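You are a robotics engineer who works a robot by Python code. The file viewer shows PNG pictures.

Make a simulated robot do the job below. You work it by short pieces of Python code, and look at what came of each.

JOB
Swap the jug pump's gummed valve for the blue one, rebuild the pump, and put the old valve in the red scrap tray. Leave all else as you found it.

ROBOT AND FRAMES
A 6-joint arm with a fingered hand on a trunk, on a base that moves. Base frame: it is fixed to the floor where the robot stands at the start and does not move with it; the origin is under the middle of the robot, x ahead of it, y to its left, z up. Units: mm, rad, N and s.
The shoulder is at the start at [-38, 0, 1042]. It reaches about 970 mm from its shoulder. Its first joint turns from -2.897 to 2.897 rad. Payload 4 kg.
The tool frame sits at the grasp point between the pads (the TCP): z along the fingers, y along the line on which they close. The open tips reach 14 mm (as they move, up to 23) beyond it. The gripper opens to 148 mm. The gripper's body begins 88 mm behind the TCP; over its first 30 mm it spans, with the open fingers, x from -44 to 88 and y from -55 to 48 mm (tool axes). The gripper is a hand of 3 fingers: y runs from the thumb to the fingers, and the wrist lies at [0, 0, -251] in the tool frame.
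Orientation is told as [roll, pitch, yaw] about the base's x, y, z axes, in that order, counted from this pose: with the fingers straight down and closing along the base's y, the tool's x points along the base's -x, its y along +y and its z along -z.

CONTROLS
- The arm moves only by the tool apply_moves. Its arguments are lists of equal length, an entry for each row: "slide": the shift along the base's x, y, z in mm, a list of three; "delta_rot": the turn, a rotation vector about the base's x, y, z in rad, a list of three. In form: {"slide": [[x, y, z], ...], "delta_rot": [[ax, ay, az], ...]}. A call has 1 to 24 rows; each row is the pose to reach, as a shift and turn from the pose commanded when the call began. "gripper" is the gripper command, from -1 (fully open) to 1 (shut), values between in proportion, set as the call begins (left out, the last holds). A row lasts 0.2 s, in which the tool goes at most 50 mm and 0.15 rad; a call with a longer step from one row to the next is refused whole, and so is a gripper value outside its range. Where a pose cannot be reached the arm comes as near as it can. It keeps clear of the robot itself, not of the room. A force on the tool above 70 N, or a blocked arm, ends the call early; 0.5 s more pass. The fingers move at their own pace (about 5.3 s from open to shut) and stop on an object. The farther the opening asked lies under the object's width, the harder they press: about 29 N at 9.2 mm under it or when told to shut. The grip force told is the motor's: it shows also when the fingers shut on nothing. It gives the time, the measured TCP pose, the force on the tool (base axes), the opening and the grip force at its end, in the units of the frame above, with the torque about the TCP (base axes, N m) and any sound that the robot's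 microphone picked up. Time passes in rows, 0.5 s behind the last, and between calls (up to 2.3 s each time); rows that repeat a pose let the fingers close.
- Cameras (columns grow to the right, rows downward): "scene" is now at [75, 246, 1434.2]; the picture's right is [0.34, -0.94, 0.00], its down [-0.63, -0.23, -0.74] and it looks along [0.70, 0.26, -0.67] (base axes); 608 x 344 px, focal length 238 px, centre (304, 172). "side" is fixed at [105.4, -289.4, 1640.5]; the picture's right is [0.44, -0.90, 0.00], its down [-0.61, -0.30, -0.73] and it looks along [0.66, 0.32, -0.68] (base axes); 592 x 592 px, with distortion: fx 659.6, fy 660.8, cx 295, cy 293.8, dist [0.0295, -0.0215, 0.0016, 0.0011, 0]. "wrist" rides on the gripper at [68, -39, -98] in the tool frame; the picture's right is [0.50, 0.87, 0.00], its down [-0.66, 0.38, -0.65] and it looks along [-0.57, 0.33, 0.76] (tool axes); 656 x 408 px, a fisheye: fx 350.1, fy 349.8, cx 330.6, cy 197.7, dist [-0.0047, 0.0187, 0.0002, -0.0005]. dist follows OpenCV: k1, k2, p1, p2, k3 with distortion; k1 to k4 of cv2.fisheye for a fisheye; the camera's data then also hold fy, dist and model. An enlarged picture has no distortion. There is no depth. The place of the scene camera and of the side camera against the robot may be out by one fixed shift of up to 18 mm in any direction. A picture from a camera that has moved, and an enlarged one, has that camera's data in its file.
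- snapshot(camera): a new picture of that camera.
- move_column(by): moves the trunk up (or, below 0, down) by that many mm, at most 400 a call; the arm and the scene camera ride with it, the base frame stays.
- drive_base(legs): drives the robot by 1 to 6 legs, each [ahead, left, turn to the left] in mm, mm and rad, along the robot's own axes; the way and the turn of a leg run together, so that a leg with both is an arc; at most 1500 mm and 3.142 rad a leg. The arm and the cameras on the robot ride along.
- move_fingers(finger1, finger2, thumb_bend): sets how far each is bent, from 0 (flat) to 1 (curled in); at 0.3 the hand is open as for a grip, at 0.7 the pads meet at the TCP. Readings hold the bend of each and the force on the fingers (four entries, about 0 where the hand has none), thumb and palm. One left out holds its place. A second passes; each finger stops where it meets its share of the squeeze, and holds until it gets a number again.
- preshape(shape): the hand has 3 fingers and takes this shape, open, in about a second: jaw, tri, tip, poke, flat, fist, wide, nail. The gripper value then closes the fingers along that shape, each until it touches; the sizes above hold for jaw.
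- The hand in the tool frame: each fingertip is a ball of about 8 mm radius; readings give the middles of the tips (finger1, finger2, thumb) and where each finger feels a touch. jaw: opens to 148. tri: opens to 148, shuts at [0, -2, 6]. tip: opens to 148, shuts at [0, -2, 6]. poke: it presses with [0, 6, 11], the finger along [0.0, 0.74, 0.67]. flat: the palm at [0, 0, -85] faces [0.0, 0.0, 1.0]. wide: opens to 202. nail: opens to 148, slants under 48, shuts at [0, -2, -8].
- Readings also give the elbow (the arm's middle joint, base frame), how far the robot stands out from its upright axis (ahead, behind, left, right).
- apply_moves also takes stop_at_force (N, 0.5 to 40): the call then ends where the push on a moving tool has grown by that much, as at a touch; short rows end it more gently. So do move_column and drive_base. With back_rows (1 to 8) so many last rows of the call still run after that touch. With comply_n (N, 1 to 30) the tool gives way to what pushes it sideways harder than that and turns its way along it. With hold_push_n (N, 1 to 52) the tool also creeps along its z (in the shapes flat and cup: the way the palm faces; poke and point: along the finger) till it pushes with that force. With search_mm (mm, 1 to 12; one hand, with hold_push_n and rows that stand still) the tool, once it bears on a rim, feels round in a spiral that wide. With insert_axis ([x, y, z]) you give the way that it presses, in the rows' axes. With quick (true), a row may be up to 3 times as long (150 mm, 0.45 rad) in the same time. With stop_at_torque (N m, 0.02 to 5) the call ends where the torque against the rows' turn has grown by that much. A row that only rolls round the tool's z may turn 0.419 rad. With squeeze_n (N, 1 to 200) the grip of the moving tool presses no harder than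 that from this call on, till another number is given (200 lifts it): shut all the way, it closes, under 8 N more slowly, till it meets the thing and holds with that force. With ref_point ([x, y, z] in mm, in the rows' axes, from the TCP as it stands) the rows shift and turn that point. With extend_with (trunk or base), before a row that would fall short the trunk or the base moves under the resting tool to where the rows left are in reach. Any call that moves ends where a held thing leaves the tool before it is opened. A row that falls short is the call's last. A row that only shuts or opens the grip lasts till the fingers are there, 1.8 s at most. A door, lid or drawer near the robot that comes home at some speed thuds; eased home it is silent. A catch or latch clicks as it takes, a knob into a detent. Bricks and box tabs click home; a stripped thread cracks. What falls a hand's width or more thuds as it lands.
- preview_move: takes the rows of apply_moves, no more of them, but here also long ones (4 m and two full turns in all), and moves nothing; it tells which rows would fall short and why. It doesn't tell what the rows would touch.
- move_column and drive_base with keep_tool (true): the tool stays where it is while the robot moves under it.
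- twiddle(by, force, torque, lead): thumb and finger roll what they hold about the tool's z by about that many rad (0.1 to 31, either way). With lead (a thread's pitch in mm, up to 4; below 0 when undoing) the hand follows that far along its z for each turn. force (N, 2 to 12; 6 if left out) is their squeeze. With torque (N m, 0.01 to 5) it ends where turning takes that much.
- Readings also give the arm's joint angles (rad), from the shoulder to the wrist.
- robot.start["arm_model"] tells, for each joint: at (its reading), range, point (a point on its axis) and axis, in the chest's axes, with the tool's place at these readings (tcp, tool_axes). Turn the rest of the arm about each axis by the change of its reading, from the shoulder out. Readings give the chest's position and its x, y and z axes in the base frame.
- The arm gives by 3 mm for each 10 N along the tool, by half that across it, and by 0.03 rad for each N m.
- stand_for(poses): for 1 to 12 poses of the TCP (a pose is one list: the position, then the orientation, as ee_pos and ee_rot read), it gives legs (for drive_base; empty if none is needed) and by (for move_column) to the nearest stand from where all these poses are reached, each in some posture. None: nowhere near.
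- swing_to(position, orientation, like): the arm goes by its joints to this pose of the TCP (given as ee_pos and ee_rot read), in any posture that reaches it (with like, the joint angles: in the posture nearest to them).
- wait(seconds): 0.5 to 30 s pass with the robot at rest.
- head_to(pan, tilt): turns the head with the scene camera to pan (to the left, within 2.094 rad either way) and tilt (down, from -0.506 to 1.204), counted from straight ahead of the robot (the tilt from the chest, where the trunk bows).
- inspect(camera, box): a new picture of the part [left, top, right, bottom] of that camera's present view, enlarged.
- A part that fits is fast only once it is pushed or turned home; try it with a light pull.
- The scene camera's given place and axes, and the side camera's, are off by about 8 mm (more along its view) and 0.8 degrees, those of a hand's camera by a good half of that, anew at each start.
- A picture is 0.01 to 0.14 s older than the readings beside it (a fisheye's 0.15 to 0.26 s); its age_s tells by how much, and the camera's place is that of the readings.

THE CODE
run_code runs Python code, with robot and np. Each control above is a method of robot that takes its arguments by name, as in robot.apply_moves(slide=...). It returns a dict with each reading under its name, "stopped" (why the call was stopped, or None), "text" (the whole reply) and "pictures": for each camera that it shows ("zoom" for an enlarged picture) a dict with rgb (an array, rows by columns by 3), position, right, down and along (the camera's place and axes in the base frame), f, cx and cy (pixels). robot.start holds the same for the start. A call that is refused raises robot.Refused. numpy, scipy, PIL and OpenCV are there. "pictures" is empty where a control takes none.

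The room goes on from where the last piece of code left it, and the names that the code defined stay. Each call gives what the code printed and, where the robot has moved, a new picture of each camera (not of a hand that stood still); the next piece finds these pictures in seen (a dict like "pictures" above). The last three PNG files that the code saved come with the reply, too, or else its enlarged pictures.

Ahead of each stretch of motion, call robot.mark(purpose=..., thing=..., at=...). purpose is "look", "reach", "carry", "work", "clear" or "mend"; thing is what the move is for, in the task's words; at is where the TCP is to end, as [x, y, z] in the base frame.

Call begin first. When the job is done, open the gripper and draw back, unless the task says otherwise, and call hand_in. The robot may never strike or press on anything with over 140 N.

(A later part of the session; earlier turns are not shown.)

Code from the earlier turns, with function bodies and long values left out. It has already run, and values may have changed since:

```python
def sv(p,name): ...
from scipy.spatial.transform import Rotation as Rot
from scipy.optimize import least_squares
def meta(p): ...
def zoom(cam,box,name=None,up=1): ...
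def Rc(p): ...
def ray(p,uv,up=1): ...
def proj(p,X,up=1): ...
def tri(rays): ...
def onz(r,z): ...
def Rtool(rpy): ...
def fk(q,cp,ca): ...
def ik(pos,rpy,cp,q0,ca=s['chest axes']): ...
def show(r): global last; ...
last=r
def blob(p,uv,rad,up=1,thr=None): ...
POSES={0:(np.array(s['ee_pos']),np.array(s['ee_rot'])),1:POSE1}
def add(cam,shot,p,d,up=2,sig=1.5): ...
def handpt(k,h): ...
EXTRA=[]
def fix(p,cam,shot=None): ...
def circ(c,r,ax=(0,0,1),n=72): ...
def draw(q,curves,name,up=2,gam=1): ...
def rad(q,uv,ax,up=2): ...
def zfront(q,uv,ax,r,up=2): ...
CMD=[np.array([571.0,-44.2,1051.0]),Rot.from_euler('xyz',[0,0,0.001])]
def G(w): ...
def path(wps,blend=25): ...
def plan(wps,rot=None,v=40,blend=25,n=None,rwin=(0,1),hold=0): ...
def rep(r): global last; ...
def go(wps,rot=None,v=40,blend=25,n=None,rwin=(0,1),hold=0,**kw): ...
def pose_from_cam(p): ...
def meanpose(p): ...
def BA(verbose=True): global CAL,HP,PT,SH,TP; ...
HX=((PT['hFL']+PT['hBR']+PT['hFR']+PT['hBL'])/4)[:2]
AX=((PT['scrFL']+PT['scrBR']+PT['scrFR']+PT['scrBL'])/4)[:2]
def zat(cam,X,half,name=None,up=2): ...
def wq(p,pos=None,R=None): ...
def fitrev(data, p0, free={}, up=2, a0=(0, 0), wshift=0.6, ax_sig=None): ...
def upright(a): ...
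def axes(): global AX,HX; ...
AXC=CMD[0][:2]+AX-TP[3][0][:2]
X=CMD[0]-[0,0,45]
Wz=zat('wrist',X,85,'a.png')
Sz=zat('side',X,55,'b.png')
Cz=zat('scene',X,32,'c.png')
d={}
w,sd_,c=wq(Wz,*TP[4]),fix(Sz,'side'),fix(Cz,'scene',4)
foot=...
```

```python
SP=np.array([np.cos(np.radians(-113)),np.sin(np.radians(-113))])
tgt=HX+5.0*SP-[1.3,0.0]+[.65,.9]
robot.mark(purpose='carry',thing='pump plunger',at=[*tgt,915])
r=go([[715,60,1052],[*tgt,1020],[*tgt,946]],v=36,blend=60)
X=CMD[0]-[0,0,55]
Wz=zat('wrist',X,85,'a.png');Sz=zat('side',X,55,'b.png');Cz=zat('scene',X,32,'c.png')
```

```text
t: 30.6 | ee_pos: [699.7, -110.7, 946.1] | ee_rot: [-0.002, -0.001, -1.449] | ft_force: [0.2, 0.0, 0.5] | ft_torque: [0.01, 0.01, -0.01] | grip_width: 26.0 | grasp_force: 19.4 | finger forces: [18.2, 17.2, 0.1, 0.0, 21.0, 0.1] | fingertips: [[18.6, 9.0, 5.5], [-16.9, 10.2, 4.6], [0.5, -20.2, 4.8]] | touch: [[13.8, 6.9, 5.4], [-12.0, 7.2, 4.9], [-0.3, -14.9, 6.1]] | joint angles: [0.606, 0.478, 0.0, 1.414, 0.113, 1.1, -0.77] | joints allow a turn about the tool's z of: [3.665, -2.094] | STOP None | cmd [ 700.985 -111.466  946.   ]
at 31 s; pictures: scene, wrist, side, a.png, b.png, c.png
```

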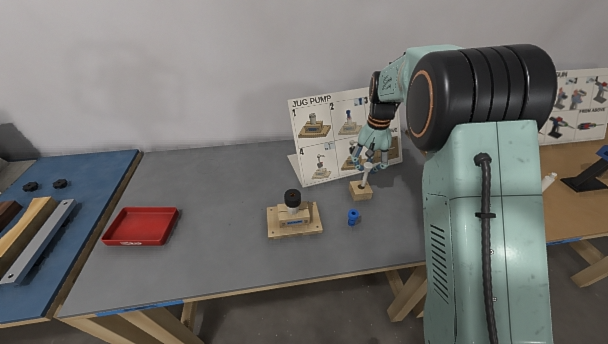

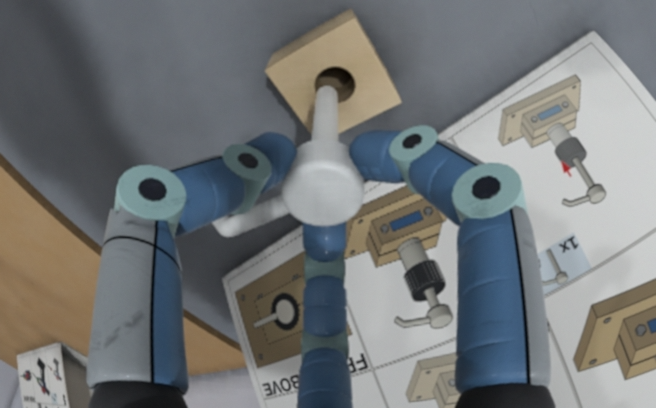

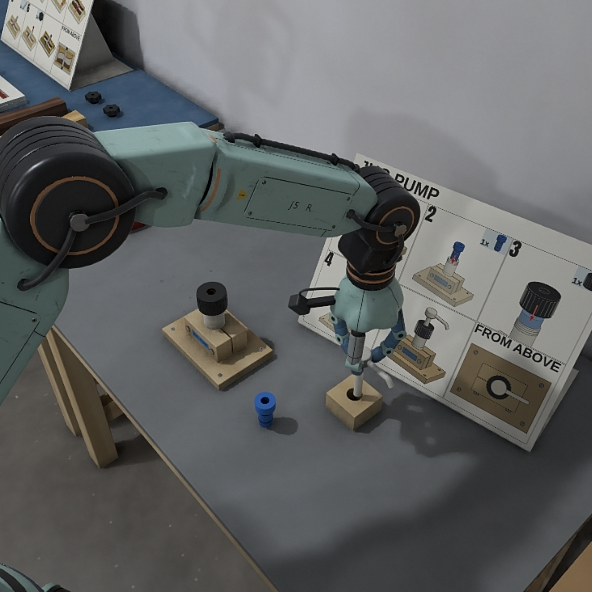

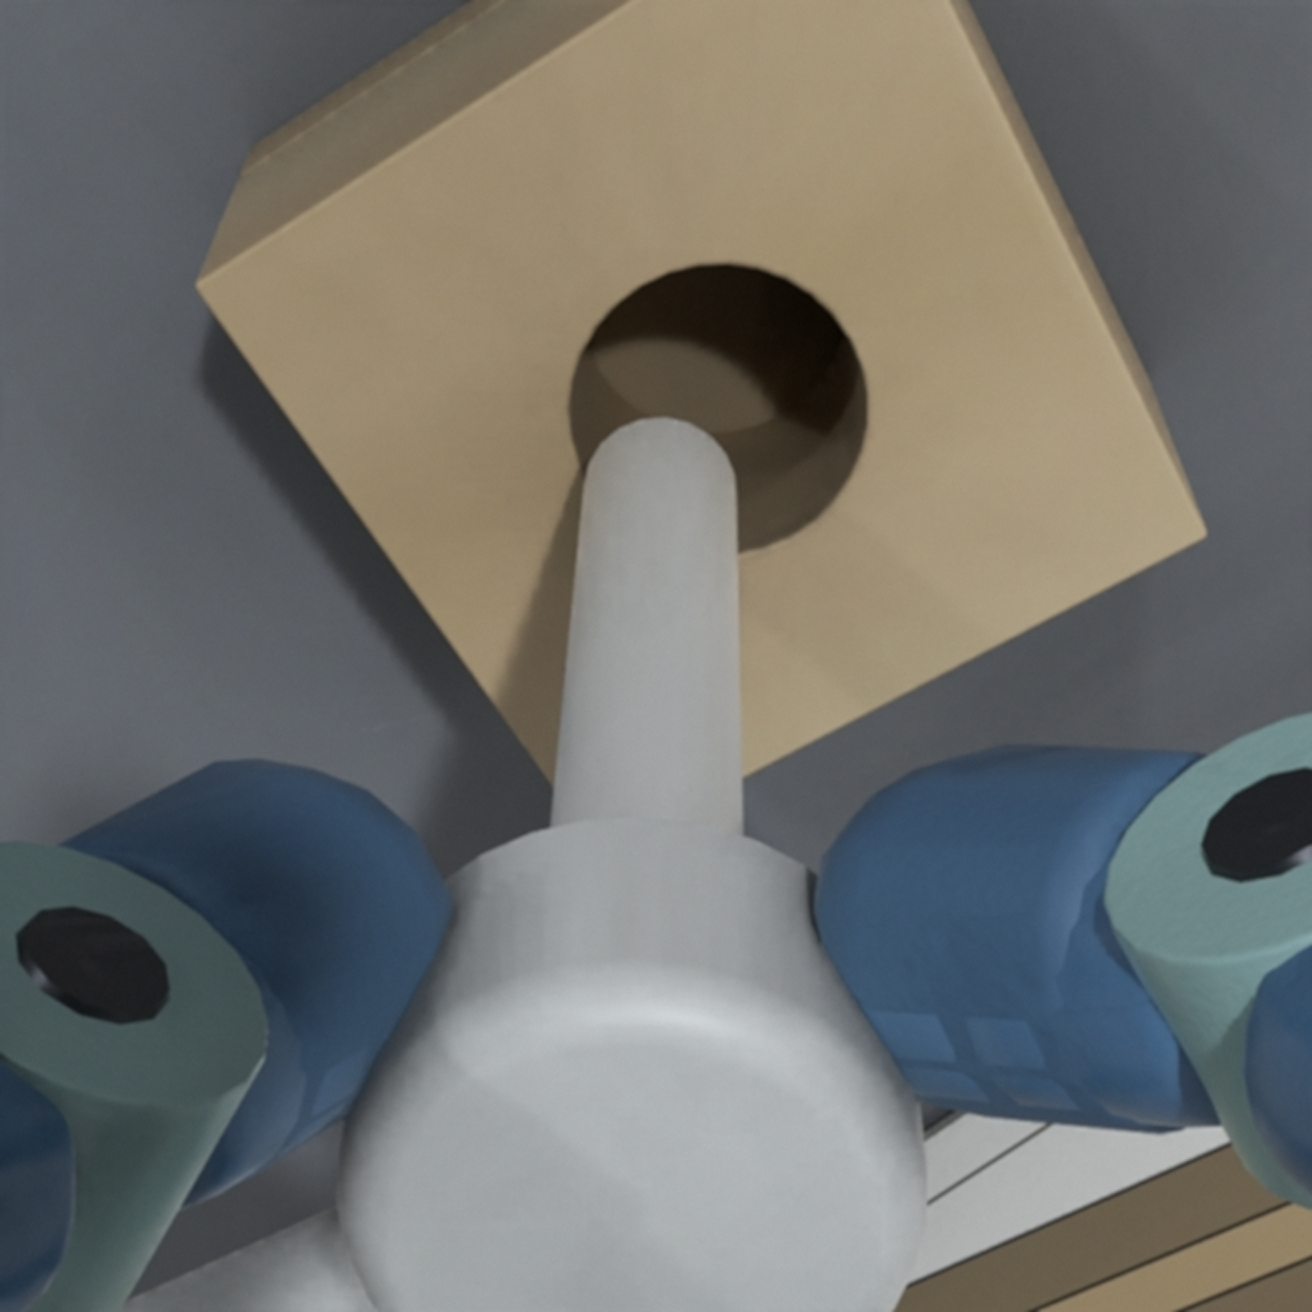

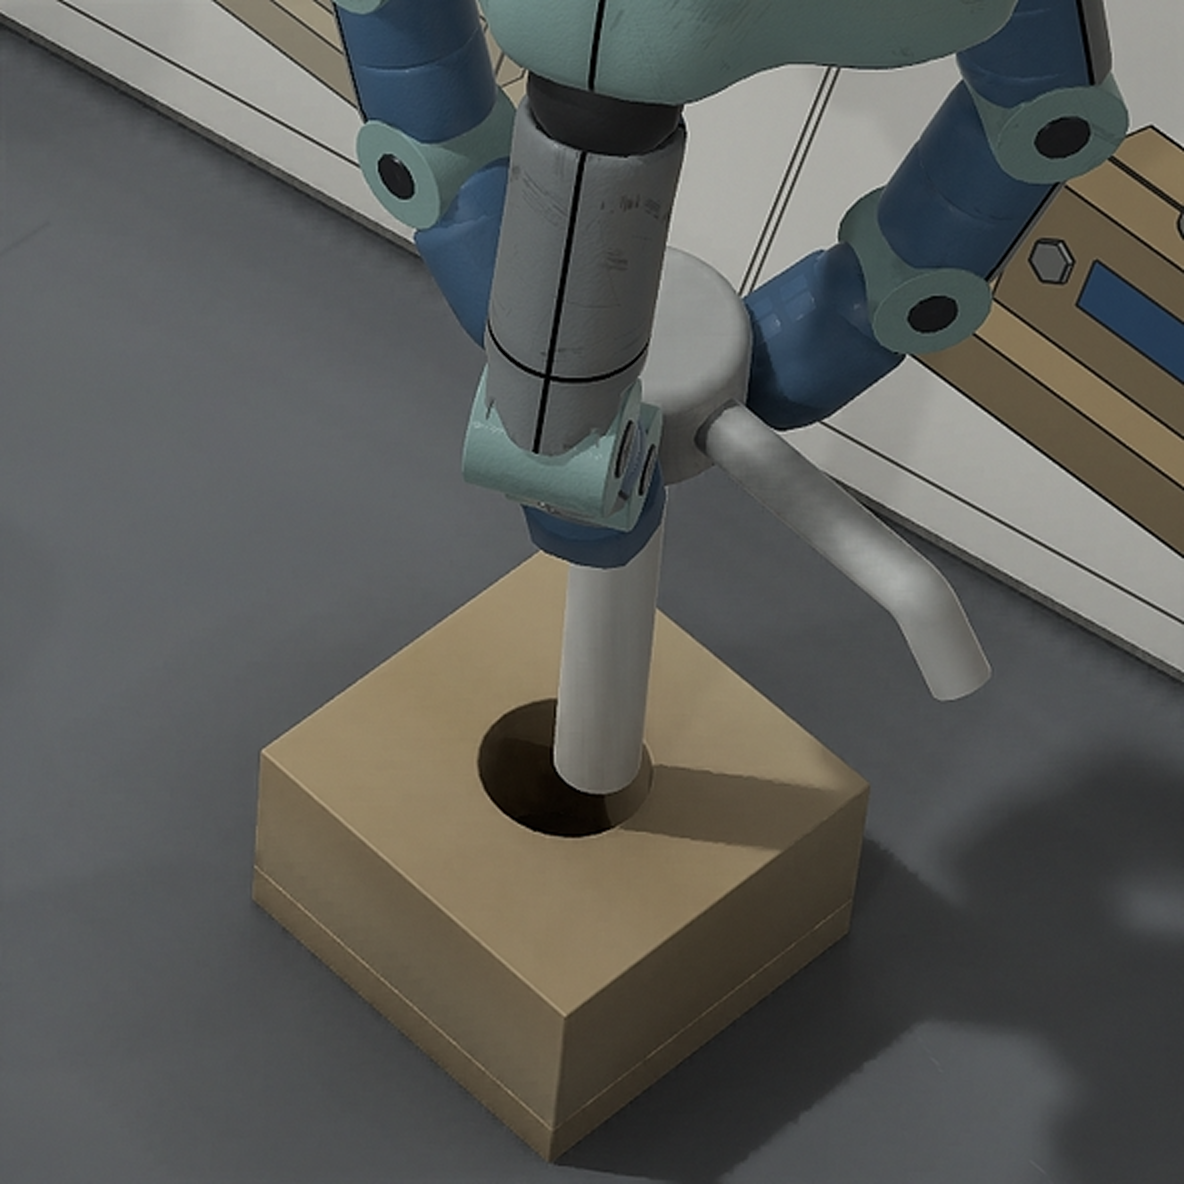

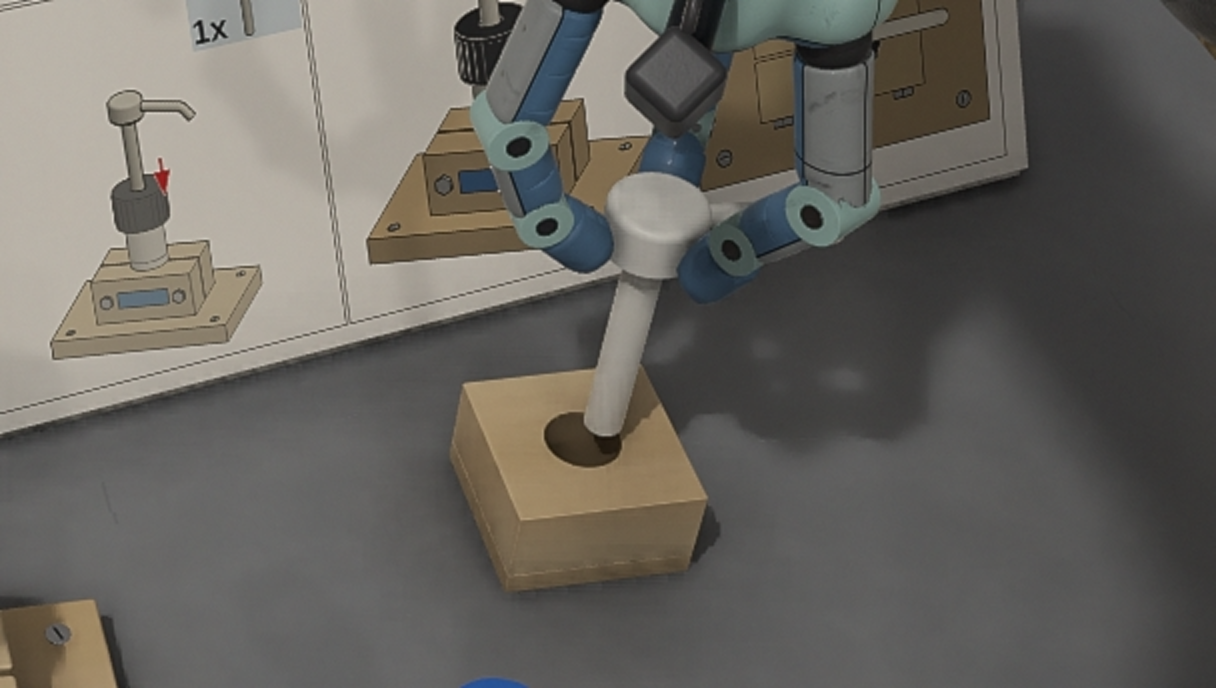

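```python
def wloc(p,d,up=2):
    pos,e=meanpose(p); Rt=Rtool(e)
    def f(x):
        q=wq(p,pos+x[:3],Rot.from_rotvec(x[3:]/1000).as_matrix()@Rt)
        return np.r_[np.concatenate([(proj(q,PT[k],up)[0]-uv)/2 for k,uv in d.items()]),x/[.8,.8,.8,1.5,1.5,1.5]]
    r=least_squares(f,np.zeros(6)); x=r.x; print('tool',pos+x[:3],'d',x,'rms',np.sqrt(np.mean(r.fun**2)).round(2))
    return wq(p,pos+x[:3],Rot.from_rotvec(x[3:]/1000).as_matrix()@Rt),pos+x[:3]
w,tp=wloc(Wz,{'hFR':(196,286),'hBL':(1208,535)}); sd_,c=fix(Sz,'side'),fix(Cz,'scene',4)
foot,a,v,ws=fitrev([(w,1,'c',0,6.05,[(662,417),(610,435),(714,437)]),(w,1,'side',0,6.05,[(583,500),(737,500),(553,815),(743,815)]),
(sd_,0,'c',0,6.05,[(597,794)]),(sd_,0,'side',0,6.05,[(567,590),(657,590),(555,750),(642,755)]),
(c,0,'c',0,6.05,[(604,436)]),(c,0,'side',0,6.05,[(617,290),(659,290),(586,412),(625,415)]),
(c,0,'pt',-93.8,0,[(658,203)])],CMD[0]-[0,0,88],{},wshift=.2)
off=foot[:2]-HX; print(off,np.linalg.norm(off))
```

```text
tool [ 699.913 -113.04   946.09 ] d [ 0.02  -1.914  0.259 -0.605 -0.098 -0.403] rms 0.8
ref [ 701.644 -113.026  856.855] axis [-0.027  0.013  1.   ] wshift [-0.086  0.152 -0.072] {} rms 0.64 sd [0.161 0.119 0.274 0.003 0.004]
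[-1.945 -5.263] 5.6106328674131
at 31 s; pictures: none, as the robot has not moved
```

```python
U=upright(a); lever=foot-tp
newtp=np.r_[HX+4.9*SP,822]-U.apply(lever)
tg=CMD[0]+newtp-tp; print(tg); Rg=U*CMD[1]
r=go([[tg[0],tg[1],938],tg],rot=Rg,n=12,blend=3,rwin=(0,.35),stop_at_force=2)
if r['stopped']: CMD[0][:2]=tg[:2]; CMD[1]=Rg
Sz=zat('side',CMD[0]-[0,0,45],55,'b.png',1);Wz=zat('wrist',CMD[0]-[0,0,55],85,'a.png',1)
```

```text
[ 703.456 -111.902  911.151]
t: 33.4 | ee_pos: [702.4, -112.0, 916.4] | ee_rot: [-0.025, 0.017, -1.448] | ft_force: [-0.2, 0.5, 0.8] | ft_torque: [-0.01, 0.02, -0.01] | grip_width: 26.1 | grasp_force: 20.2 | finger forces: [17.4, 17.7, 0.0, 0.0, 21.8, 0.0] | fingertips: [[17.2, 8.6, 5.1], [-17.3, 8.2, 4.5], [0.5, -20.2, 4.8]] | touch: [[14.3, 7.2, 5.2], [-12.8, 6.1, 5.2], [-0.3, -15.5, 6.3]] | joint angles: [0.599, 0.539, 0.0, 1.403, 0.112, 1.08, -0.768] | joints allow a turn about the tool's z of: [3.665, -2.094] | stopped in row 11: the force on the tool changed by as much as was asked; the commanded pose now lies on the row's line, as far along as the tool got | STOP stopped in row 11: the force on the tool changed by as much as was asked; the commanded pose now lies on the row's line, as far along as the tool got | cmd [ 702.4 -112.   916.4]
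at 33 s; pictures: scene, wrist, side, b.png, a.png
```

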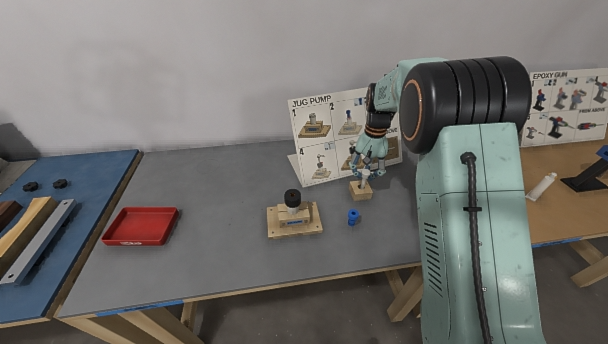

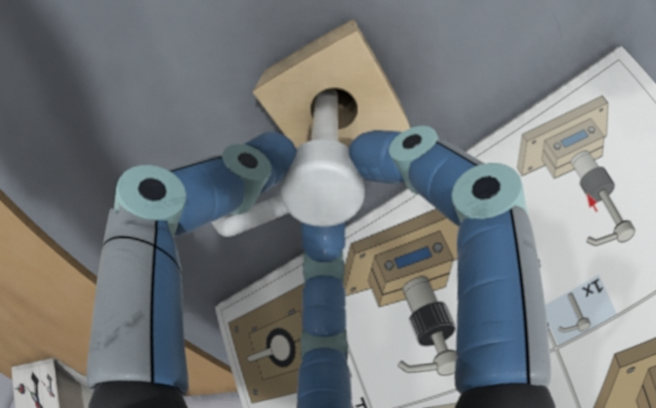

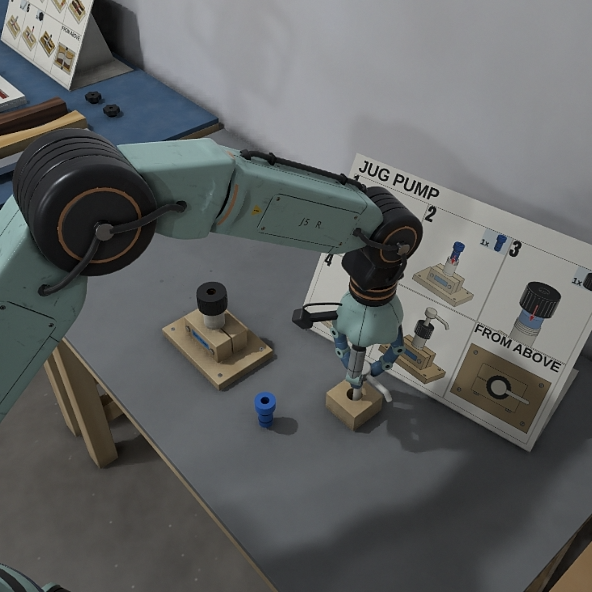

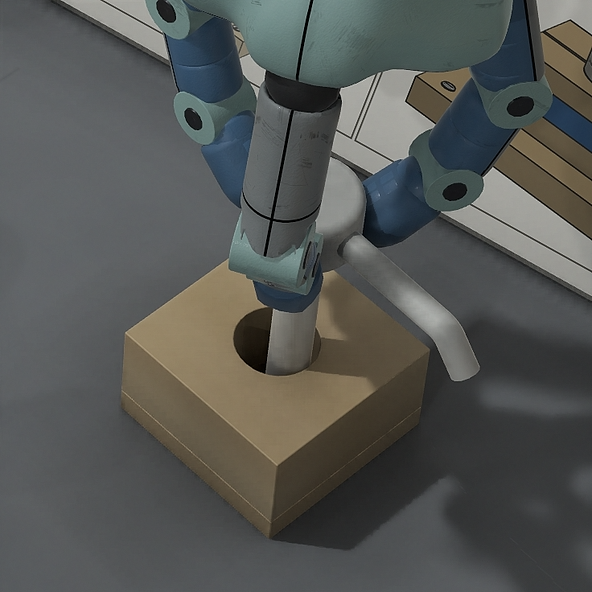

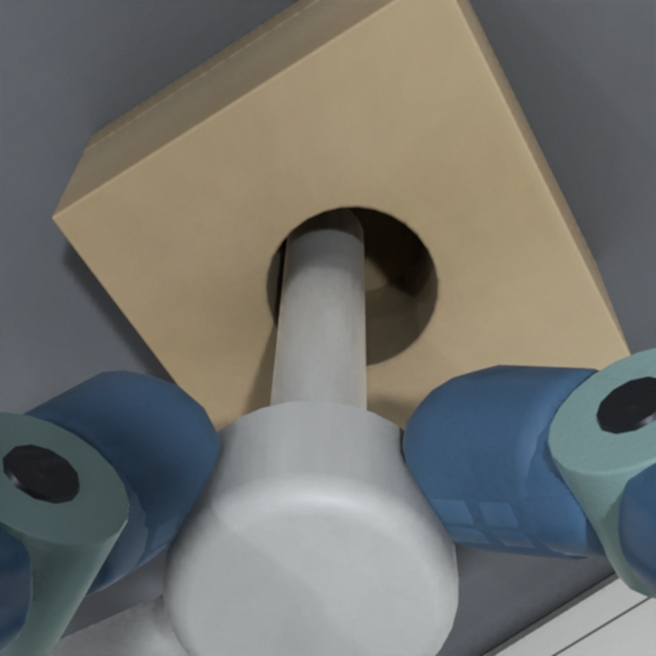

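```python
robot.mark(purpose='clear',thing='pump plunger',at=[703,-112,960])
r=go([CMD[0]],n=4,gripper=G(66))
Sz=zat('side',CMD[0]-[0,0,45],55,'b.png',1);Wz=zat('wrist',CMD[0]-[0,0,35],95,'a.png',1)
```

```text
t: 35.1 | ee_pos: [702.5, -112.1, 916.2] | ee_rot: [-0.025, 0.017, -1.448] | ft_force: [-1.2, -0.2, 0.3] | mean force: [0.03, -0.14, 0.39] | ft_torque: [0.0, -0.02, -0.04] | grip_width: 66.3 | grasp_force: 0.1 | finger forces: [0.0, 0.0, 0.1, 0.0, 0.0, 0.0] | fingertips: [[36.0, 20.2, 5.8], [-34.8, 19.9, 6.5], [0.4, -41.6, 6.0]] | joint angles: [0.599, 0.539, 0.0, 1.403, 0.112, 1.08, -0.768] | joints allow a turn about the tool's z of: [3.665, -2.094] | STOP None | cmd [ 703.456 -111.902  916.4  ]
at 35 s; pictures: scene, wrist, side, b.png, a.png
```

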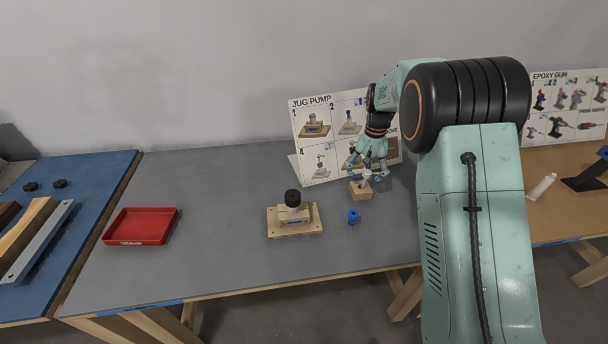

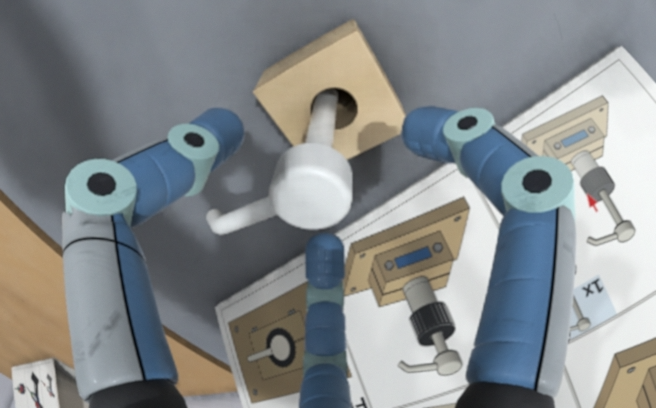

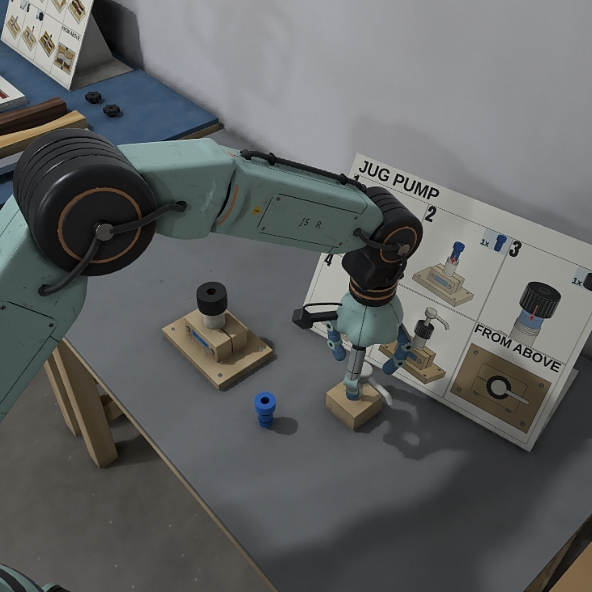

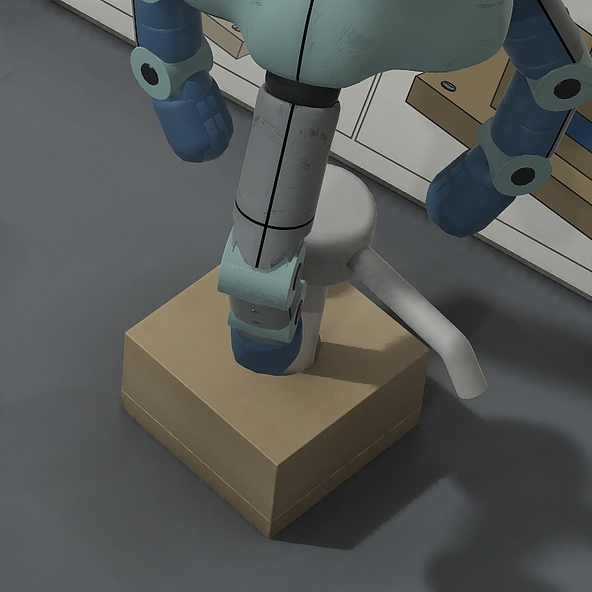

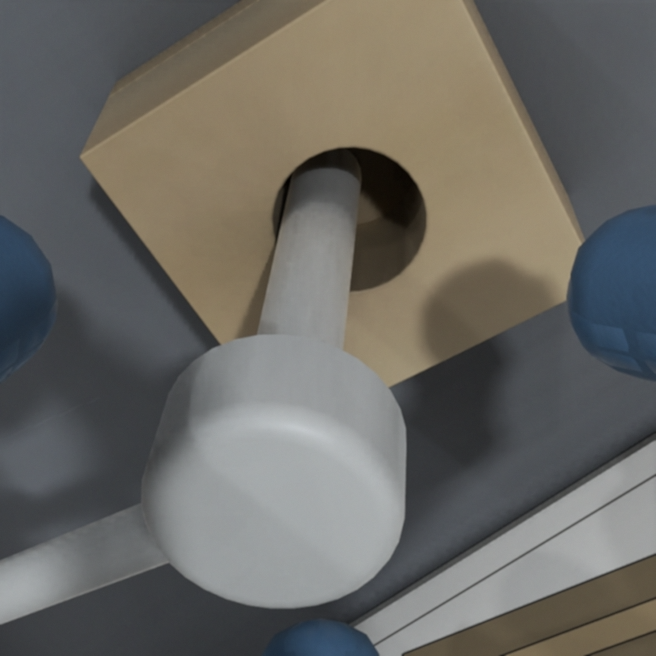

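```python
def trap(m,a,b,ramp=2):
    k=np.arange(m)+.5; v=np.clip(np.minimum(k-a,b-k)/ramp,0,1); return np.r_[0,np.cumsum(v)]/v.sum()
def go2(wps,yaw,n,ra=0,rb=None,tilt=None,blend=40,ramp=2,**kw):
    # yaw: turn about the vertical (any size); tilt: final orientation if not level
    out,sl=path([CMD[0]]+list(wps),blend); u=trap(n,0,n,min(3,n/2))
    S=np.array([np.interp(u*sl[-1],sl,out[:,i]) for i in range(3)]).T-CMD[0]
    w=trap(n,ra,rb or n,ramp); Rz=lambda t:Rot.from_rotvec([0,0,t])
    R1=tilt or Rz(CMD[1].as_euler('xyz')[2]+yaw); rv=(R1*(Rz(yaw)*CMD[1]).inv()).as_rotvec()
    D=[(Rot.from_rotvec(rv*t)*Rz(yaw*t)).as_rotvec().tolist() for t in w]
    r=robot.apply_moves(slide=S[1:].tolist(),delta_rot=D[1:],**kw)
    if r['stopped']: CMD[0]=np.array(r['ee_pos'],float); CMD[1]=Rot.from_euler('xyz',r['ee_rot'])
    else: CMD[0]=CMD[0]+S[-1]; CMD[1]=R1
    return rep(r)
AXC=np.array([722.1,145.6])
robot.mark(purpose='reach',thing='pump collar',at=[*AX,931.5])
r=go2([[*CMD[0][:2],1000],[*AXC,1000],[*AXC,931.5]],-2.95,24,ra=3,ramp=1,gripper=G(64))
Wz=zat('wrist',[*AX,920],120,'a.png');Sz=zat('side',[*AX,930],55,'b.png',1)
```

```text
t: 40.4 | ee_pos: [720.8, 144.9, 930.5] | ee_rot: [0.002, -0.003, 1.877] | ft_force: [-0.3, -0.3, 0.5] | ft_torque: [0.0, 0.01, 0.0] | grip_width: 63.6 | grasp_force: 0.0 | finger forces: [0.0, 0.1, 0.0, 0.1, 0.0, 0.1] | fingertips: [[34.7, 20.4, 5.8], [-34.8, 19.9, 6.5], [0.1, -40.5, 6.1]] | joint angles: [0.117, 0.307, 0.0, 1.714, 0.028, 0.942, 2.705] | joints allow a turn about the tool's z of: [0.175, -5.585] | STOP None | cmd [722.1 145.6 931.5]
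at 40 s; pictures: scene, wrist, side, a.png, b.png
```

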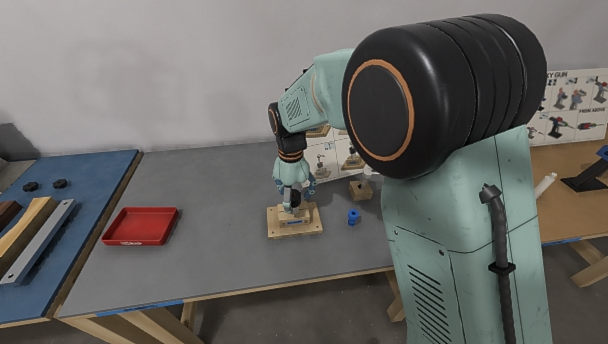

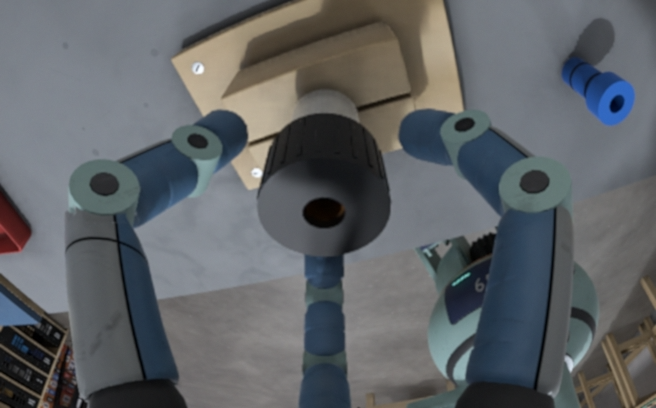

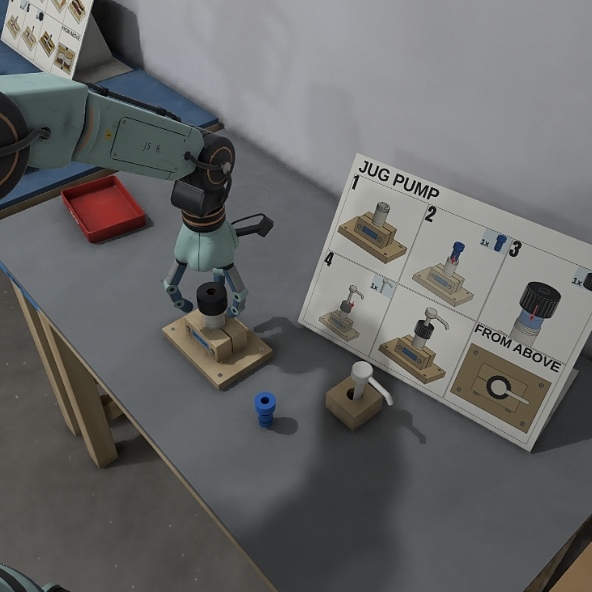

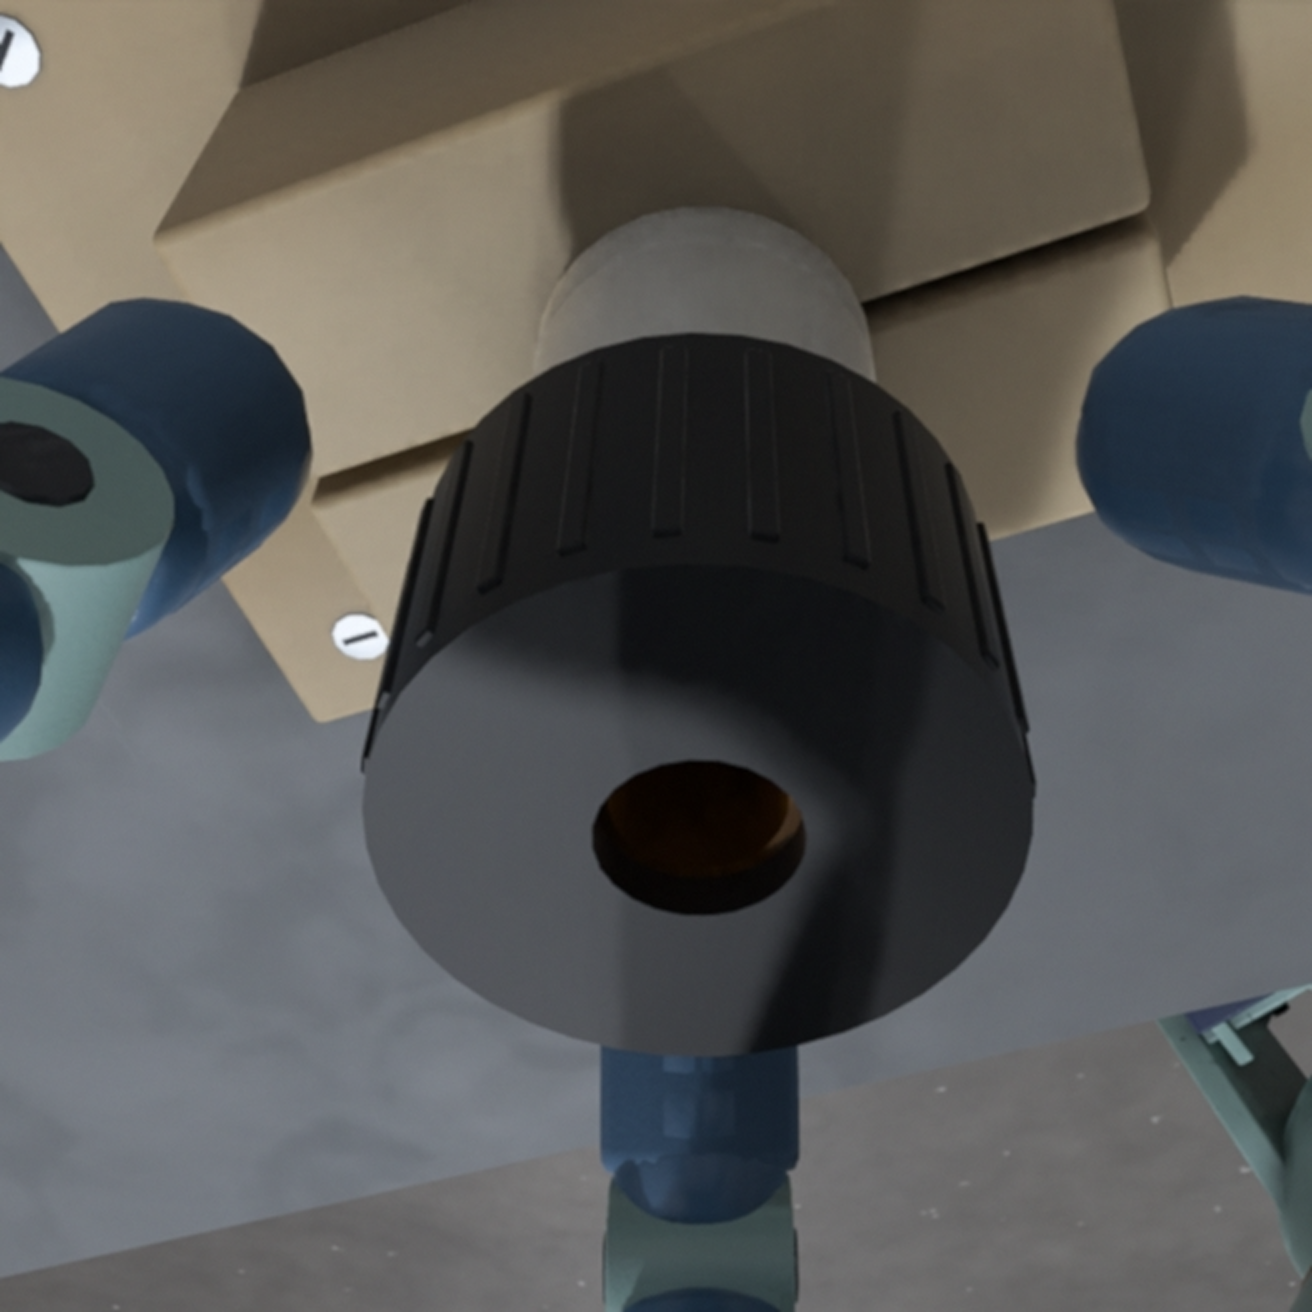

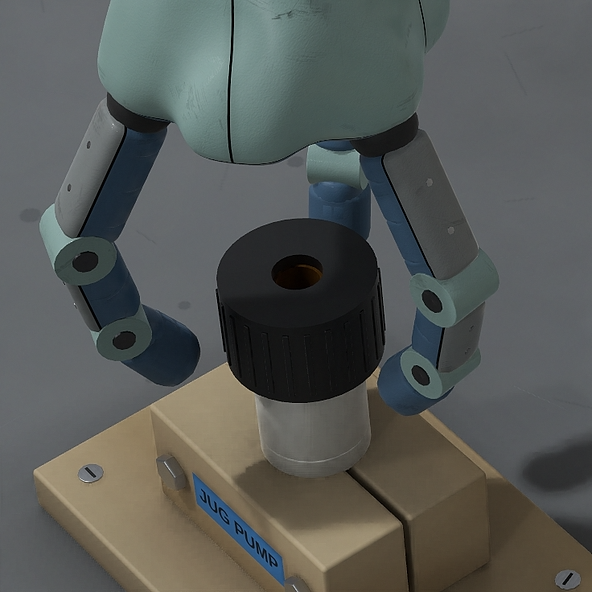

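```python
POSES[5]=meanpose(Wz)
add('wrist',5,Wz,{'scrFL':(360,637)},2,1.2)
add('wrist',5,Wz,{'colhole':(699,838.5)},2,3)
add('wrist',5,seen['wrist'],{'scrBL':(198,68.5)},1,.7)
add('side',5,Sz,{'H_2_P_-':(85.5,262),'H_2_D_-':(124,340),'H_1_P_+':(432,300.5),'H_1_D_+':(421.5,374.5)},1,1.3)
d={}
for k,uv in {'H_1_P_-':(534,181),'H_1_D_-':(464,124)}.items(): d[k],n=blob(seen['wrist'],uv,17 if 'P' in k else 13); print(d[k],n)
add('wrist',5,seen['wrist'],d,1,.7)
BA(False); axes(); print(PT['colhole'])
SCOL=zoom('side',[162,250,262,350])
```

```text
(np.float64(534.1180679785331), np.float64(181.6618962432916)) 559
(np.float64(464.0660377358491), np.float64(124.33490566037736)) 212
cost 40.568089659827145 140 odo [-3.513 -2.169 -1.972] hand {1: array([ 66.934,   8.847, -45.992,  78.925,   8.292, -14.031]), 2: array([ 58.911,   8.538, -40.839,  49.717,   8.211,  -7.941]), 3: array([ 58.138,   9.612, -41.879,  48.603,   8.695,  -8.867]), 4: array([ 50.072,  11.615, -41.171,  37.029,   9.548,  -8.673]), 5: array([ 61.548,   8.71 , -42.569,  54.247,   7.712,  -8.669])}
wrist [ 1.669 -2.189 -2.496  3.966  6.094  6.879] [0.198 2.766 3.199 1.279 1.252 1.077]
scene [-0.007 -8.633  4.864  5.377 -0.366 -2.896] [1.28  3.26  3.063 1.715 1.807 1.223]
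side [ 9.337  1.68  -2.457 -3.518  1.971 -4.098] [1.474 3.396 3.19  1.625 1.516 1.143]
tool 0 [ 318.658 -244.583 1050.554] [ 0.    -0.001 -0.   ] [ 0.158  0.717  0.254  0.149 -0.657  0.817]
tool 1 [ 569.947  -44.919 1050.73 ] [-0.001  0.001 -0.001] [-0.953 -0.819 -0.27  -1.046  1.011 -1.789]
tool 2 [ 704.785 -107.954  914.363] [-0.002 -0.005 -1.448] [-0.158 -0.673  0.032  0.156  0.555  0.521]
tool 3 [ 721.343  149.951 1011.804] [-0.003 -0.001 -1.45 ] [-0.183  0.229 -0.     0.374  0.768 -0.546]
tool 4 [ 720.984  145.942 1048.558] [-0.003 -0.001 -1.449] [ 0.229  0.476  0.387  0.489 -0.521 -0.46 ]
tool 5 [721.516 145.374 929.889] [ 0.003 -0.004  1.879] [ 0.244  0.543 -0.407  1.233  0.162  1.324]
blue [ 703.183 -108.034  878.856] [0.468 0.439 4.288]
headtop [721.256 146.052 986.222] [0.519 0.487 4.275]
hFRb [ 664.101 -124.308  816.749] [0.474 0.461 4.312]
pump axis [721.004 146.01  833.186] holder [ 703.378 -107.998  850.43 ]
[720.897 145.999 940.331]
at 40 s; pictures: 101_zoom.png
```

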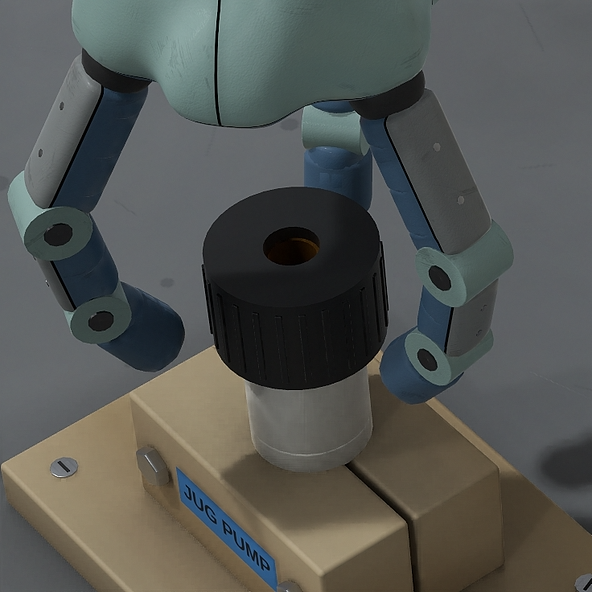

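```python
def twist(ang,dz=0,n=None,ramp=3,step=.40,**kw):
    n=n or int(np.ceil(abs(ang)/step+ramp)); w=trap(n,0,n,ramp)[1:]
    ax=CMD[1].apply([0,0,1]); y0=last['joint angles'][6]
    r=robot.apply_moves(slide=[(ax*dz*t).tolist() for t in w],delta_rot=[(ax*ang*t).tolist() for t in w],**kw)
    f=1 if not r['stopped'] else (y0-r['joint angles'][6])/ang
    CMD[0]=CMD[0]+ax*dz*f; CMD[1]=Rot.from_rotvec(ax*ang*f)*CMD[1]
    return rep(r)
robot.mark(purpose='reach',thing='pump collar',at=[*AX,931])
r=go([CMD[0]+[-.4,.5,0]],n=5,gripper=1,squeeze_n=29)
robot.mark(purpose='work',thing='pump collar',at=[*AX,934])
r=twist(5.4,dz=2,stop_at_torque=1.8)
Sz=zoom('side',[162,250,262,350],'b.png')
```

```text
t: 43.3 | ee_pos: [722.0, 146.7, 928.7] | ee_rot: [0.0, -0.004, 1.88] | ft_force: [0.4, -0.3, -0.9] | ft_torque: [0.03, -0.04, 0.05] | grip_width: 40.2 | grasp_force: 28.9 | finger forces: [25.2, 24.8, 0.0, 0.0, 26.5, 0.0] | fingertips: [[22.9, 13.8, 4.4], [-23.2, 14.2, 5.1], [0.3, -25.9, 4.6]] | touch: [[19.5, 11.5, 5.6], [-19.9, 11.6, 5.7], [0.0, -20.9, 4.7]] | joint angles: [0.115, 0.309, 0.0, 1.714, 0.028, 0.942, 2.702] | joints allow a turn about the tool's z of: [0.175, -5.585] | STOP None | cmd [721.7 146.1 931.5]
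t: 47.2 | ee_pos: [720.8, 146.0, 932.9] | ee_rot: [0.002, 0.002, 1.004] | ft_force: [-1.4, -3.1, -1.1] | ft_torque: [-0.04, -0.03, -0.02] | grip_width: 40.6 | grasp_force: 29.0 | finger forces: [28.2, 24.6, 0.0, 0.0, 30.1, 0.0] | fingertips: [[24.2, 13.4, 4.9], [-23.2, 14.2, 5.1], [0.3, -25.9, 4.6]] | touch: [[20.7, 10.6, 4.6], [-18.6, 11.1, 4.8], [0.3, -22.2, 4.7]] | joint angles: [0.113, 0.302, 0.0, 1.716, 0.024, 0.944, -2.698] | joints allow a turn about the tool's z of: [5.585, -0.175] | STOP None | cmd [721.7 146.1 933.5]
at 47 s; pictures: scene, wrist, side, b.png
```

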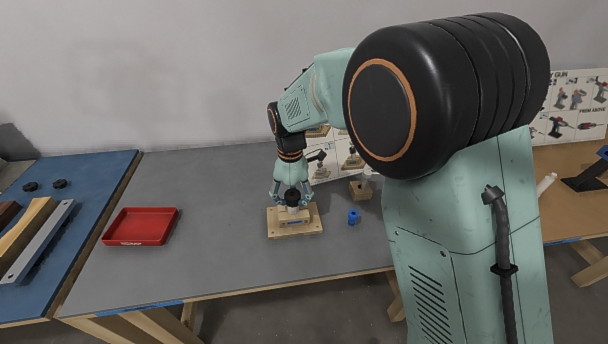

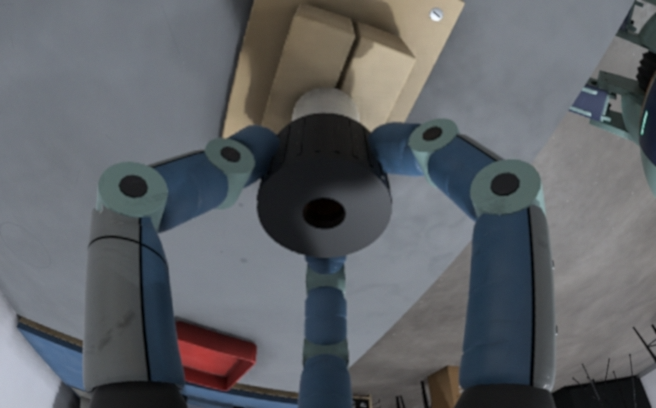

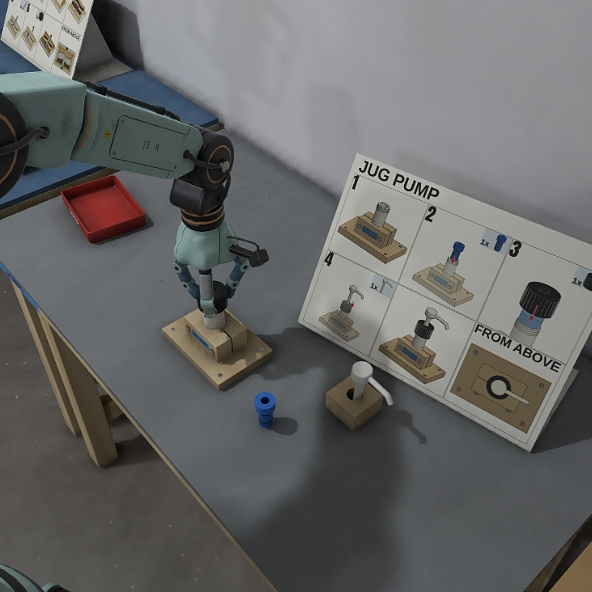

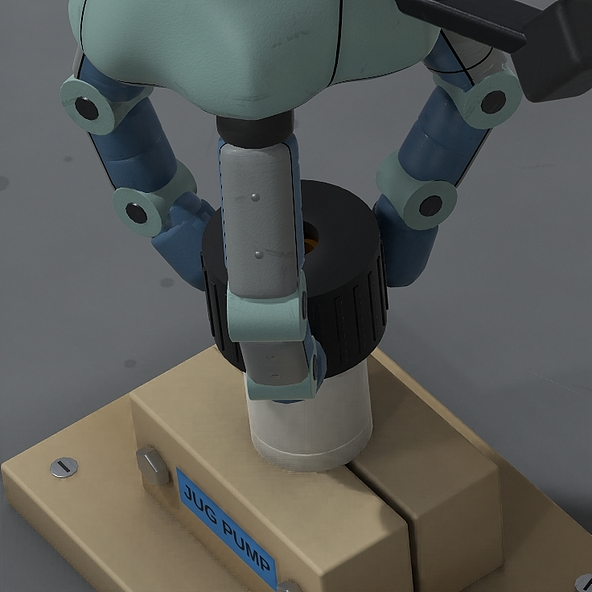

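```python
def vmove(dz,n,**kw):
    p0=CMD[0].copy(); zo=last['ee_pos'][2]
    r=robot.apply_moves(slide=[[0,0,dz*(i+1)/n] for i in range(n)],delta_rot=[[0,0,0]]*n,**kw)
    CMD[0]=p0+[0,0,dz]
    if r['stopped'] or 'hold_push_n' in kw: CMD[0][2]=r['ee_pos'][2]
    return rep(r)
r=vmove(6,3,stop_at_force=4)
Sz=zoom('side',[162,250,262,350],'b.png')
```

```text
t: 48.1 | ee_pos: [720.5, 146.0, 932.8] | ee_rot: [-0.003, 0.0, 1.003] | ft_force: [1.0, -1.9, -1.4] | ft_torque: [-0.04, -0.06, 0.05] | grip_width: 40.6 | grasp_force: 28.9 | finger forces: [27.1, 25.3, 0.0, 0.1, 30.2, 0.0] | fingertips: [[22.8, 12.5, 5.1], [-23.2, 14.2, 5.1], [0.3, -25.9, 4.6]] | touch: [[19.4, 11.1, 5.2], [-20.2, 10.9, 5.6], [0.1, -21.5, 5.4]] | joint angles: [0.113, 0.3, 0.0, 1.719, 0.023, 0.937, -2.697] | joints allow a turn about the tool's z of: [5.585, -0.175] | stopped in row 2: the force on the tool changed by as much as was asked; the commanded pose now lies on the row's line, as far along as the tool got | STOP stopped in row 2: the force on the tool changed by as much as was asked; the commanded pose now lies on the row's line, as far along as the tool got | cmd [721.7 146.1 932.8]
at 48 s; pictures: scene, wrist, side, b.png
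```

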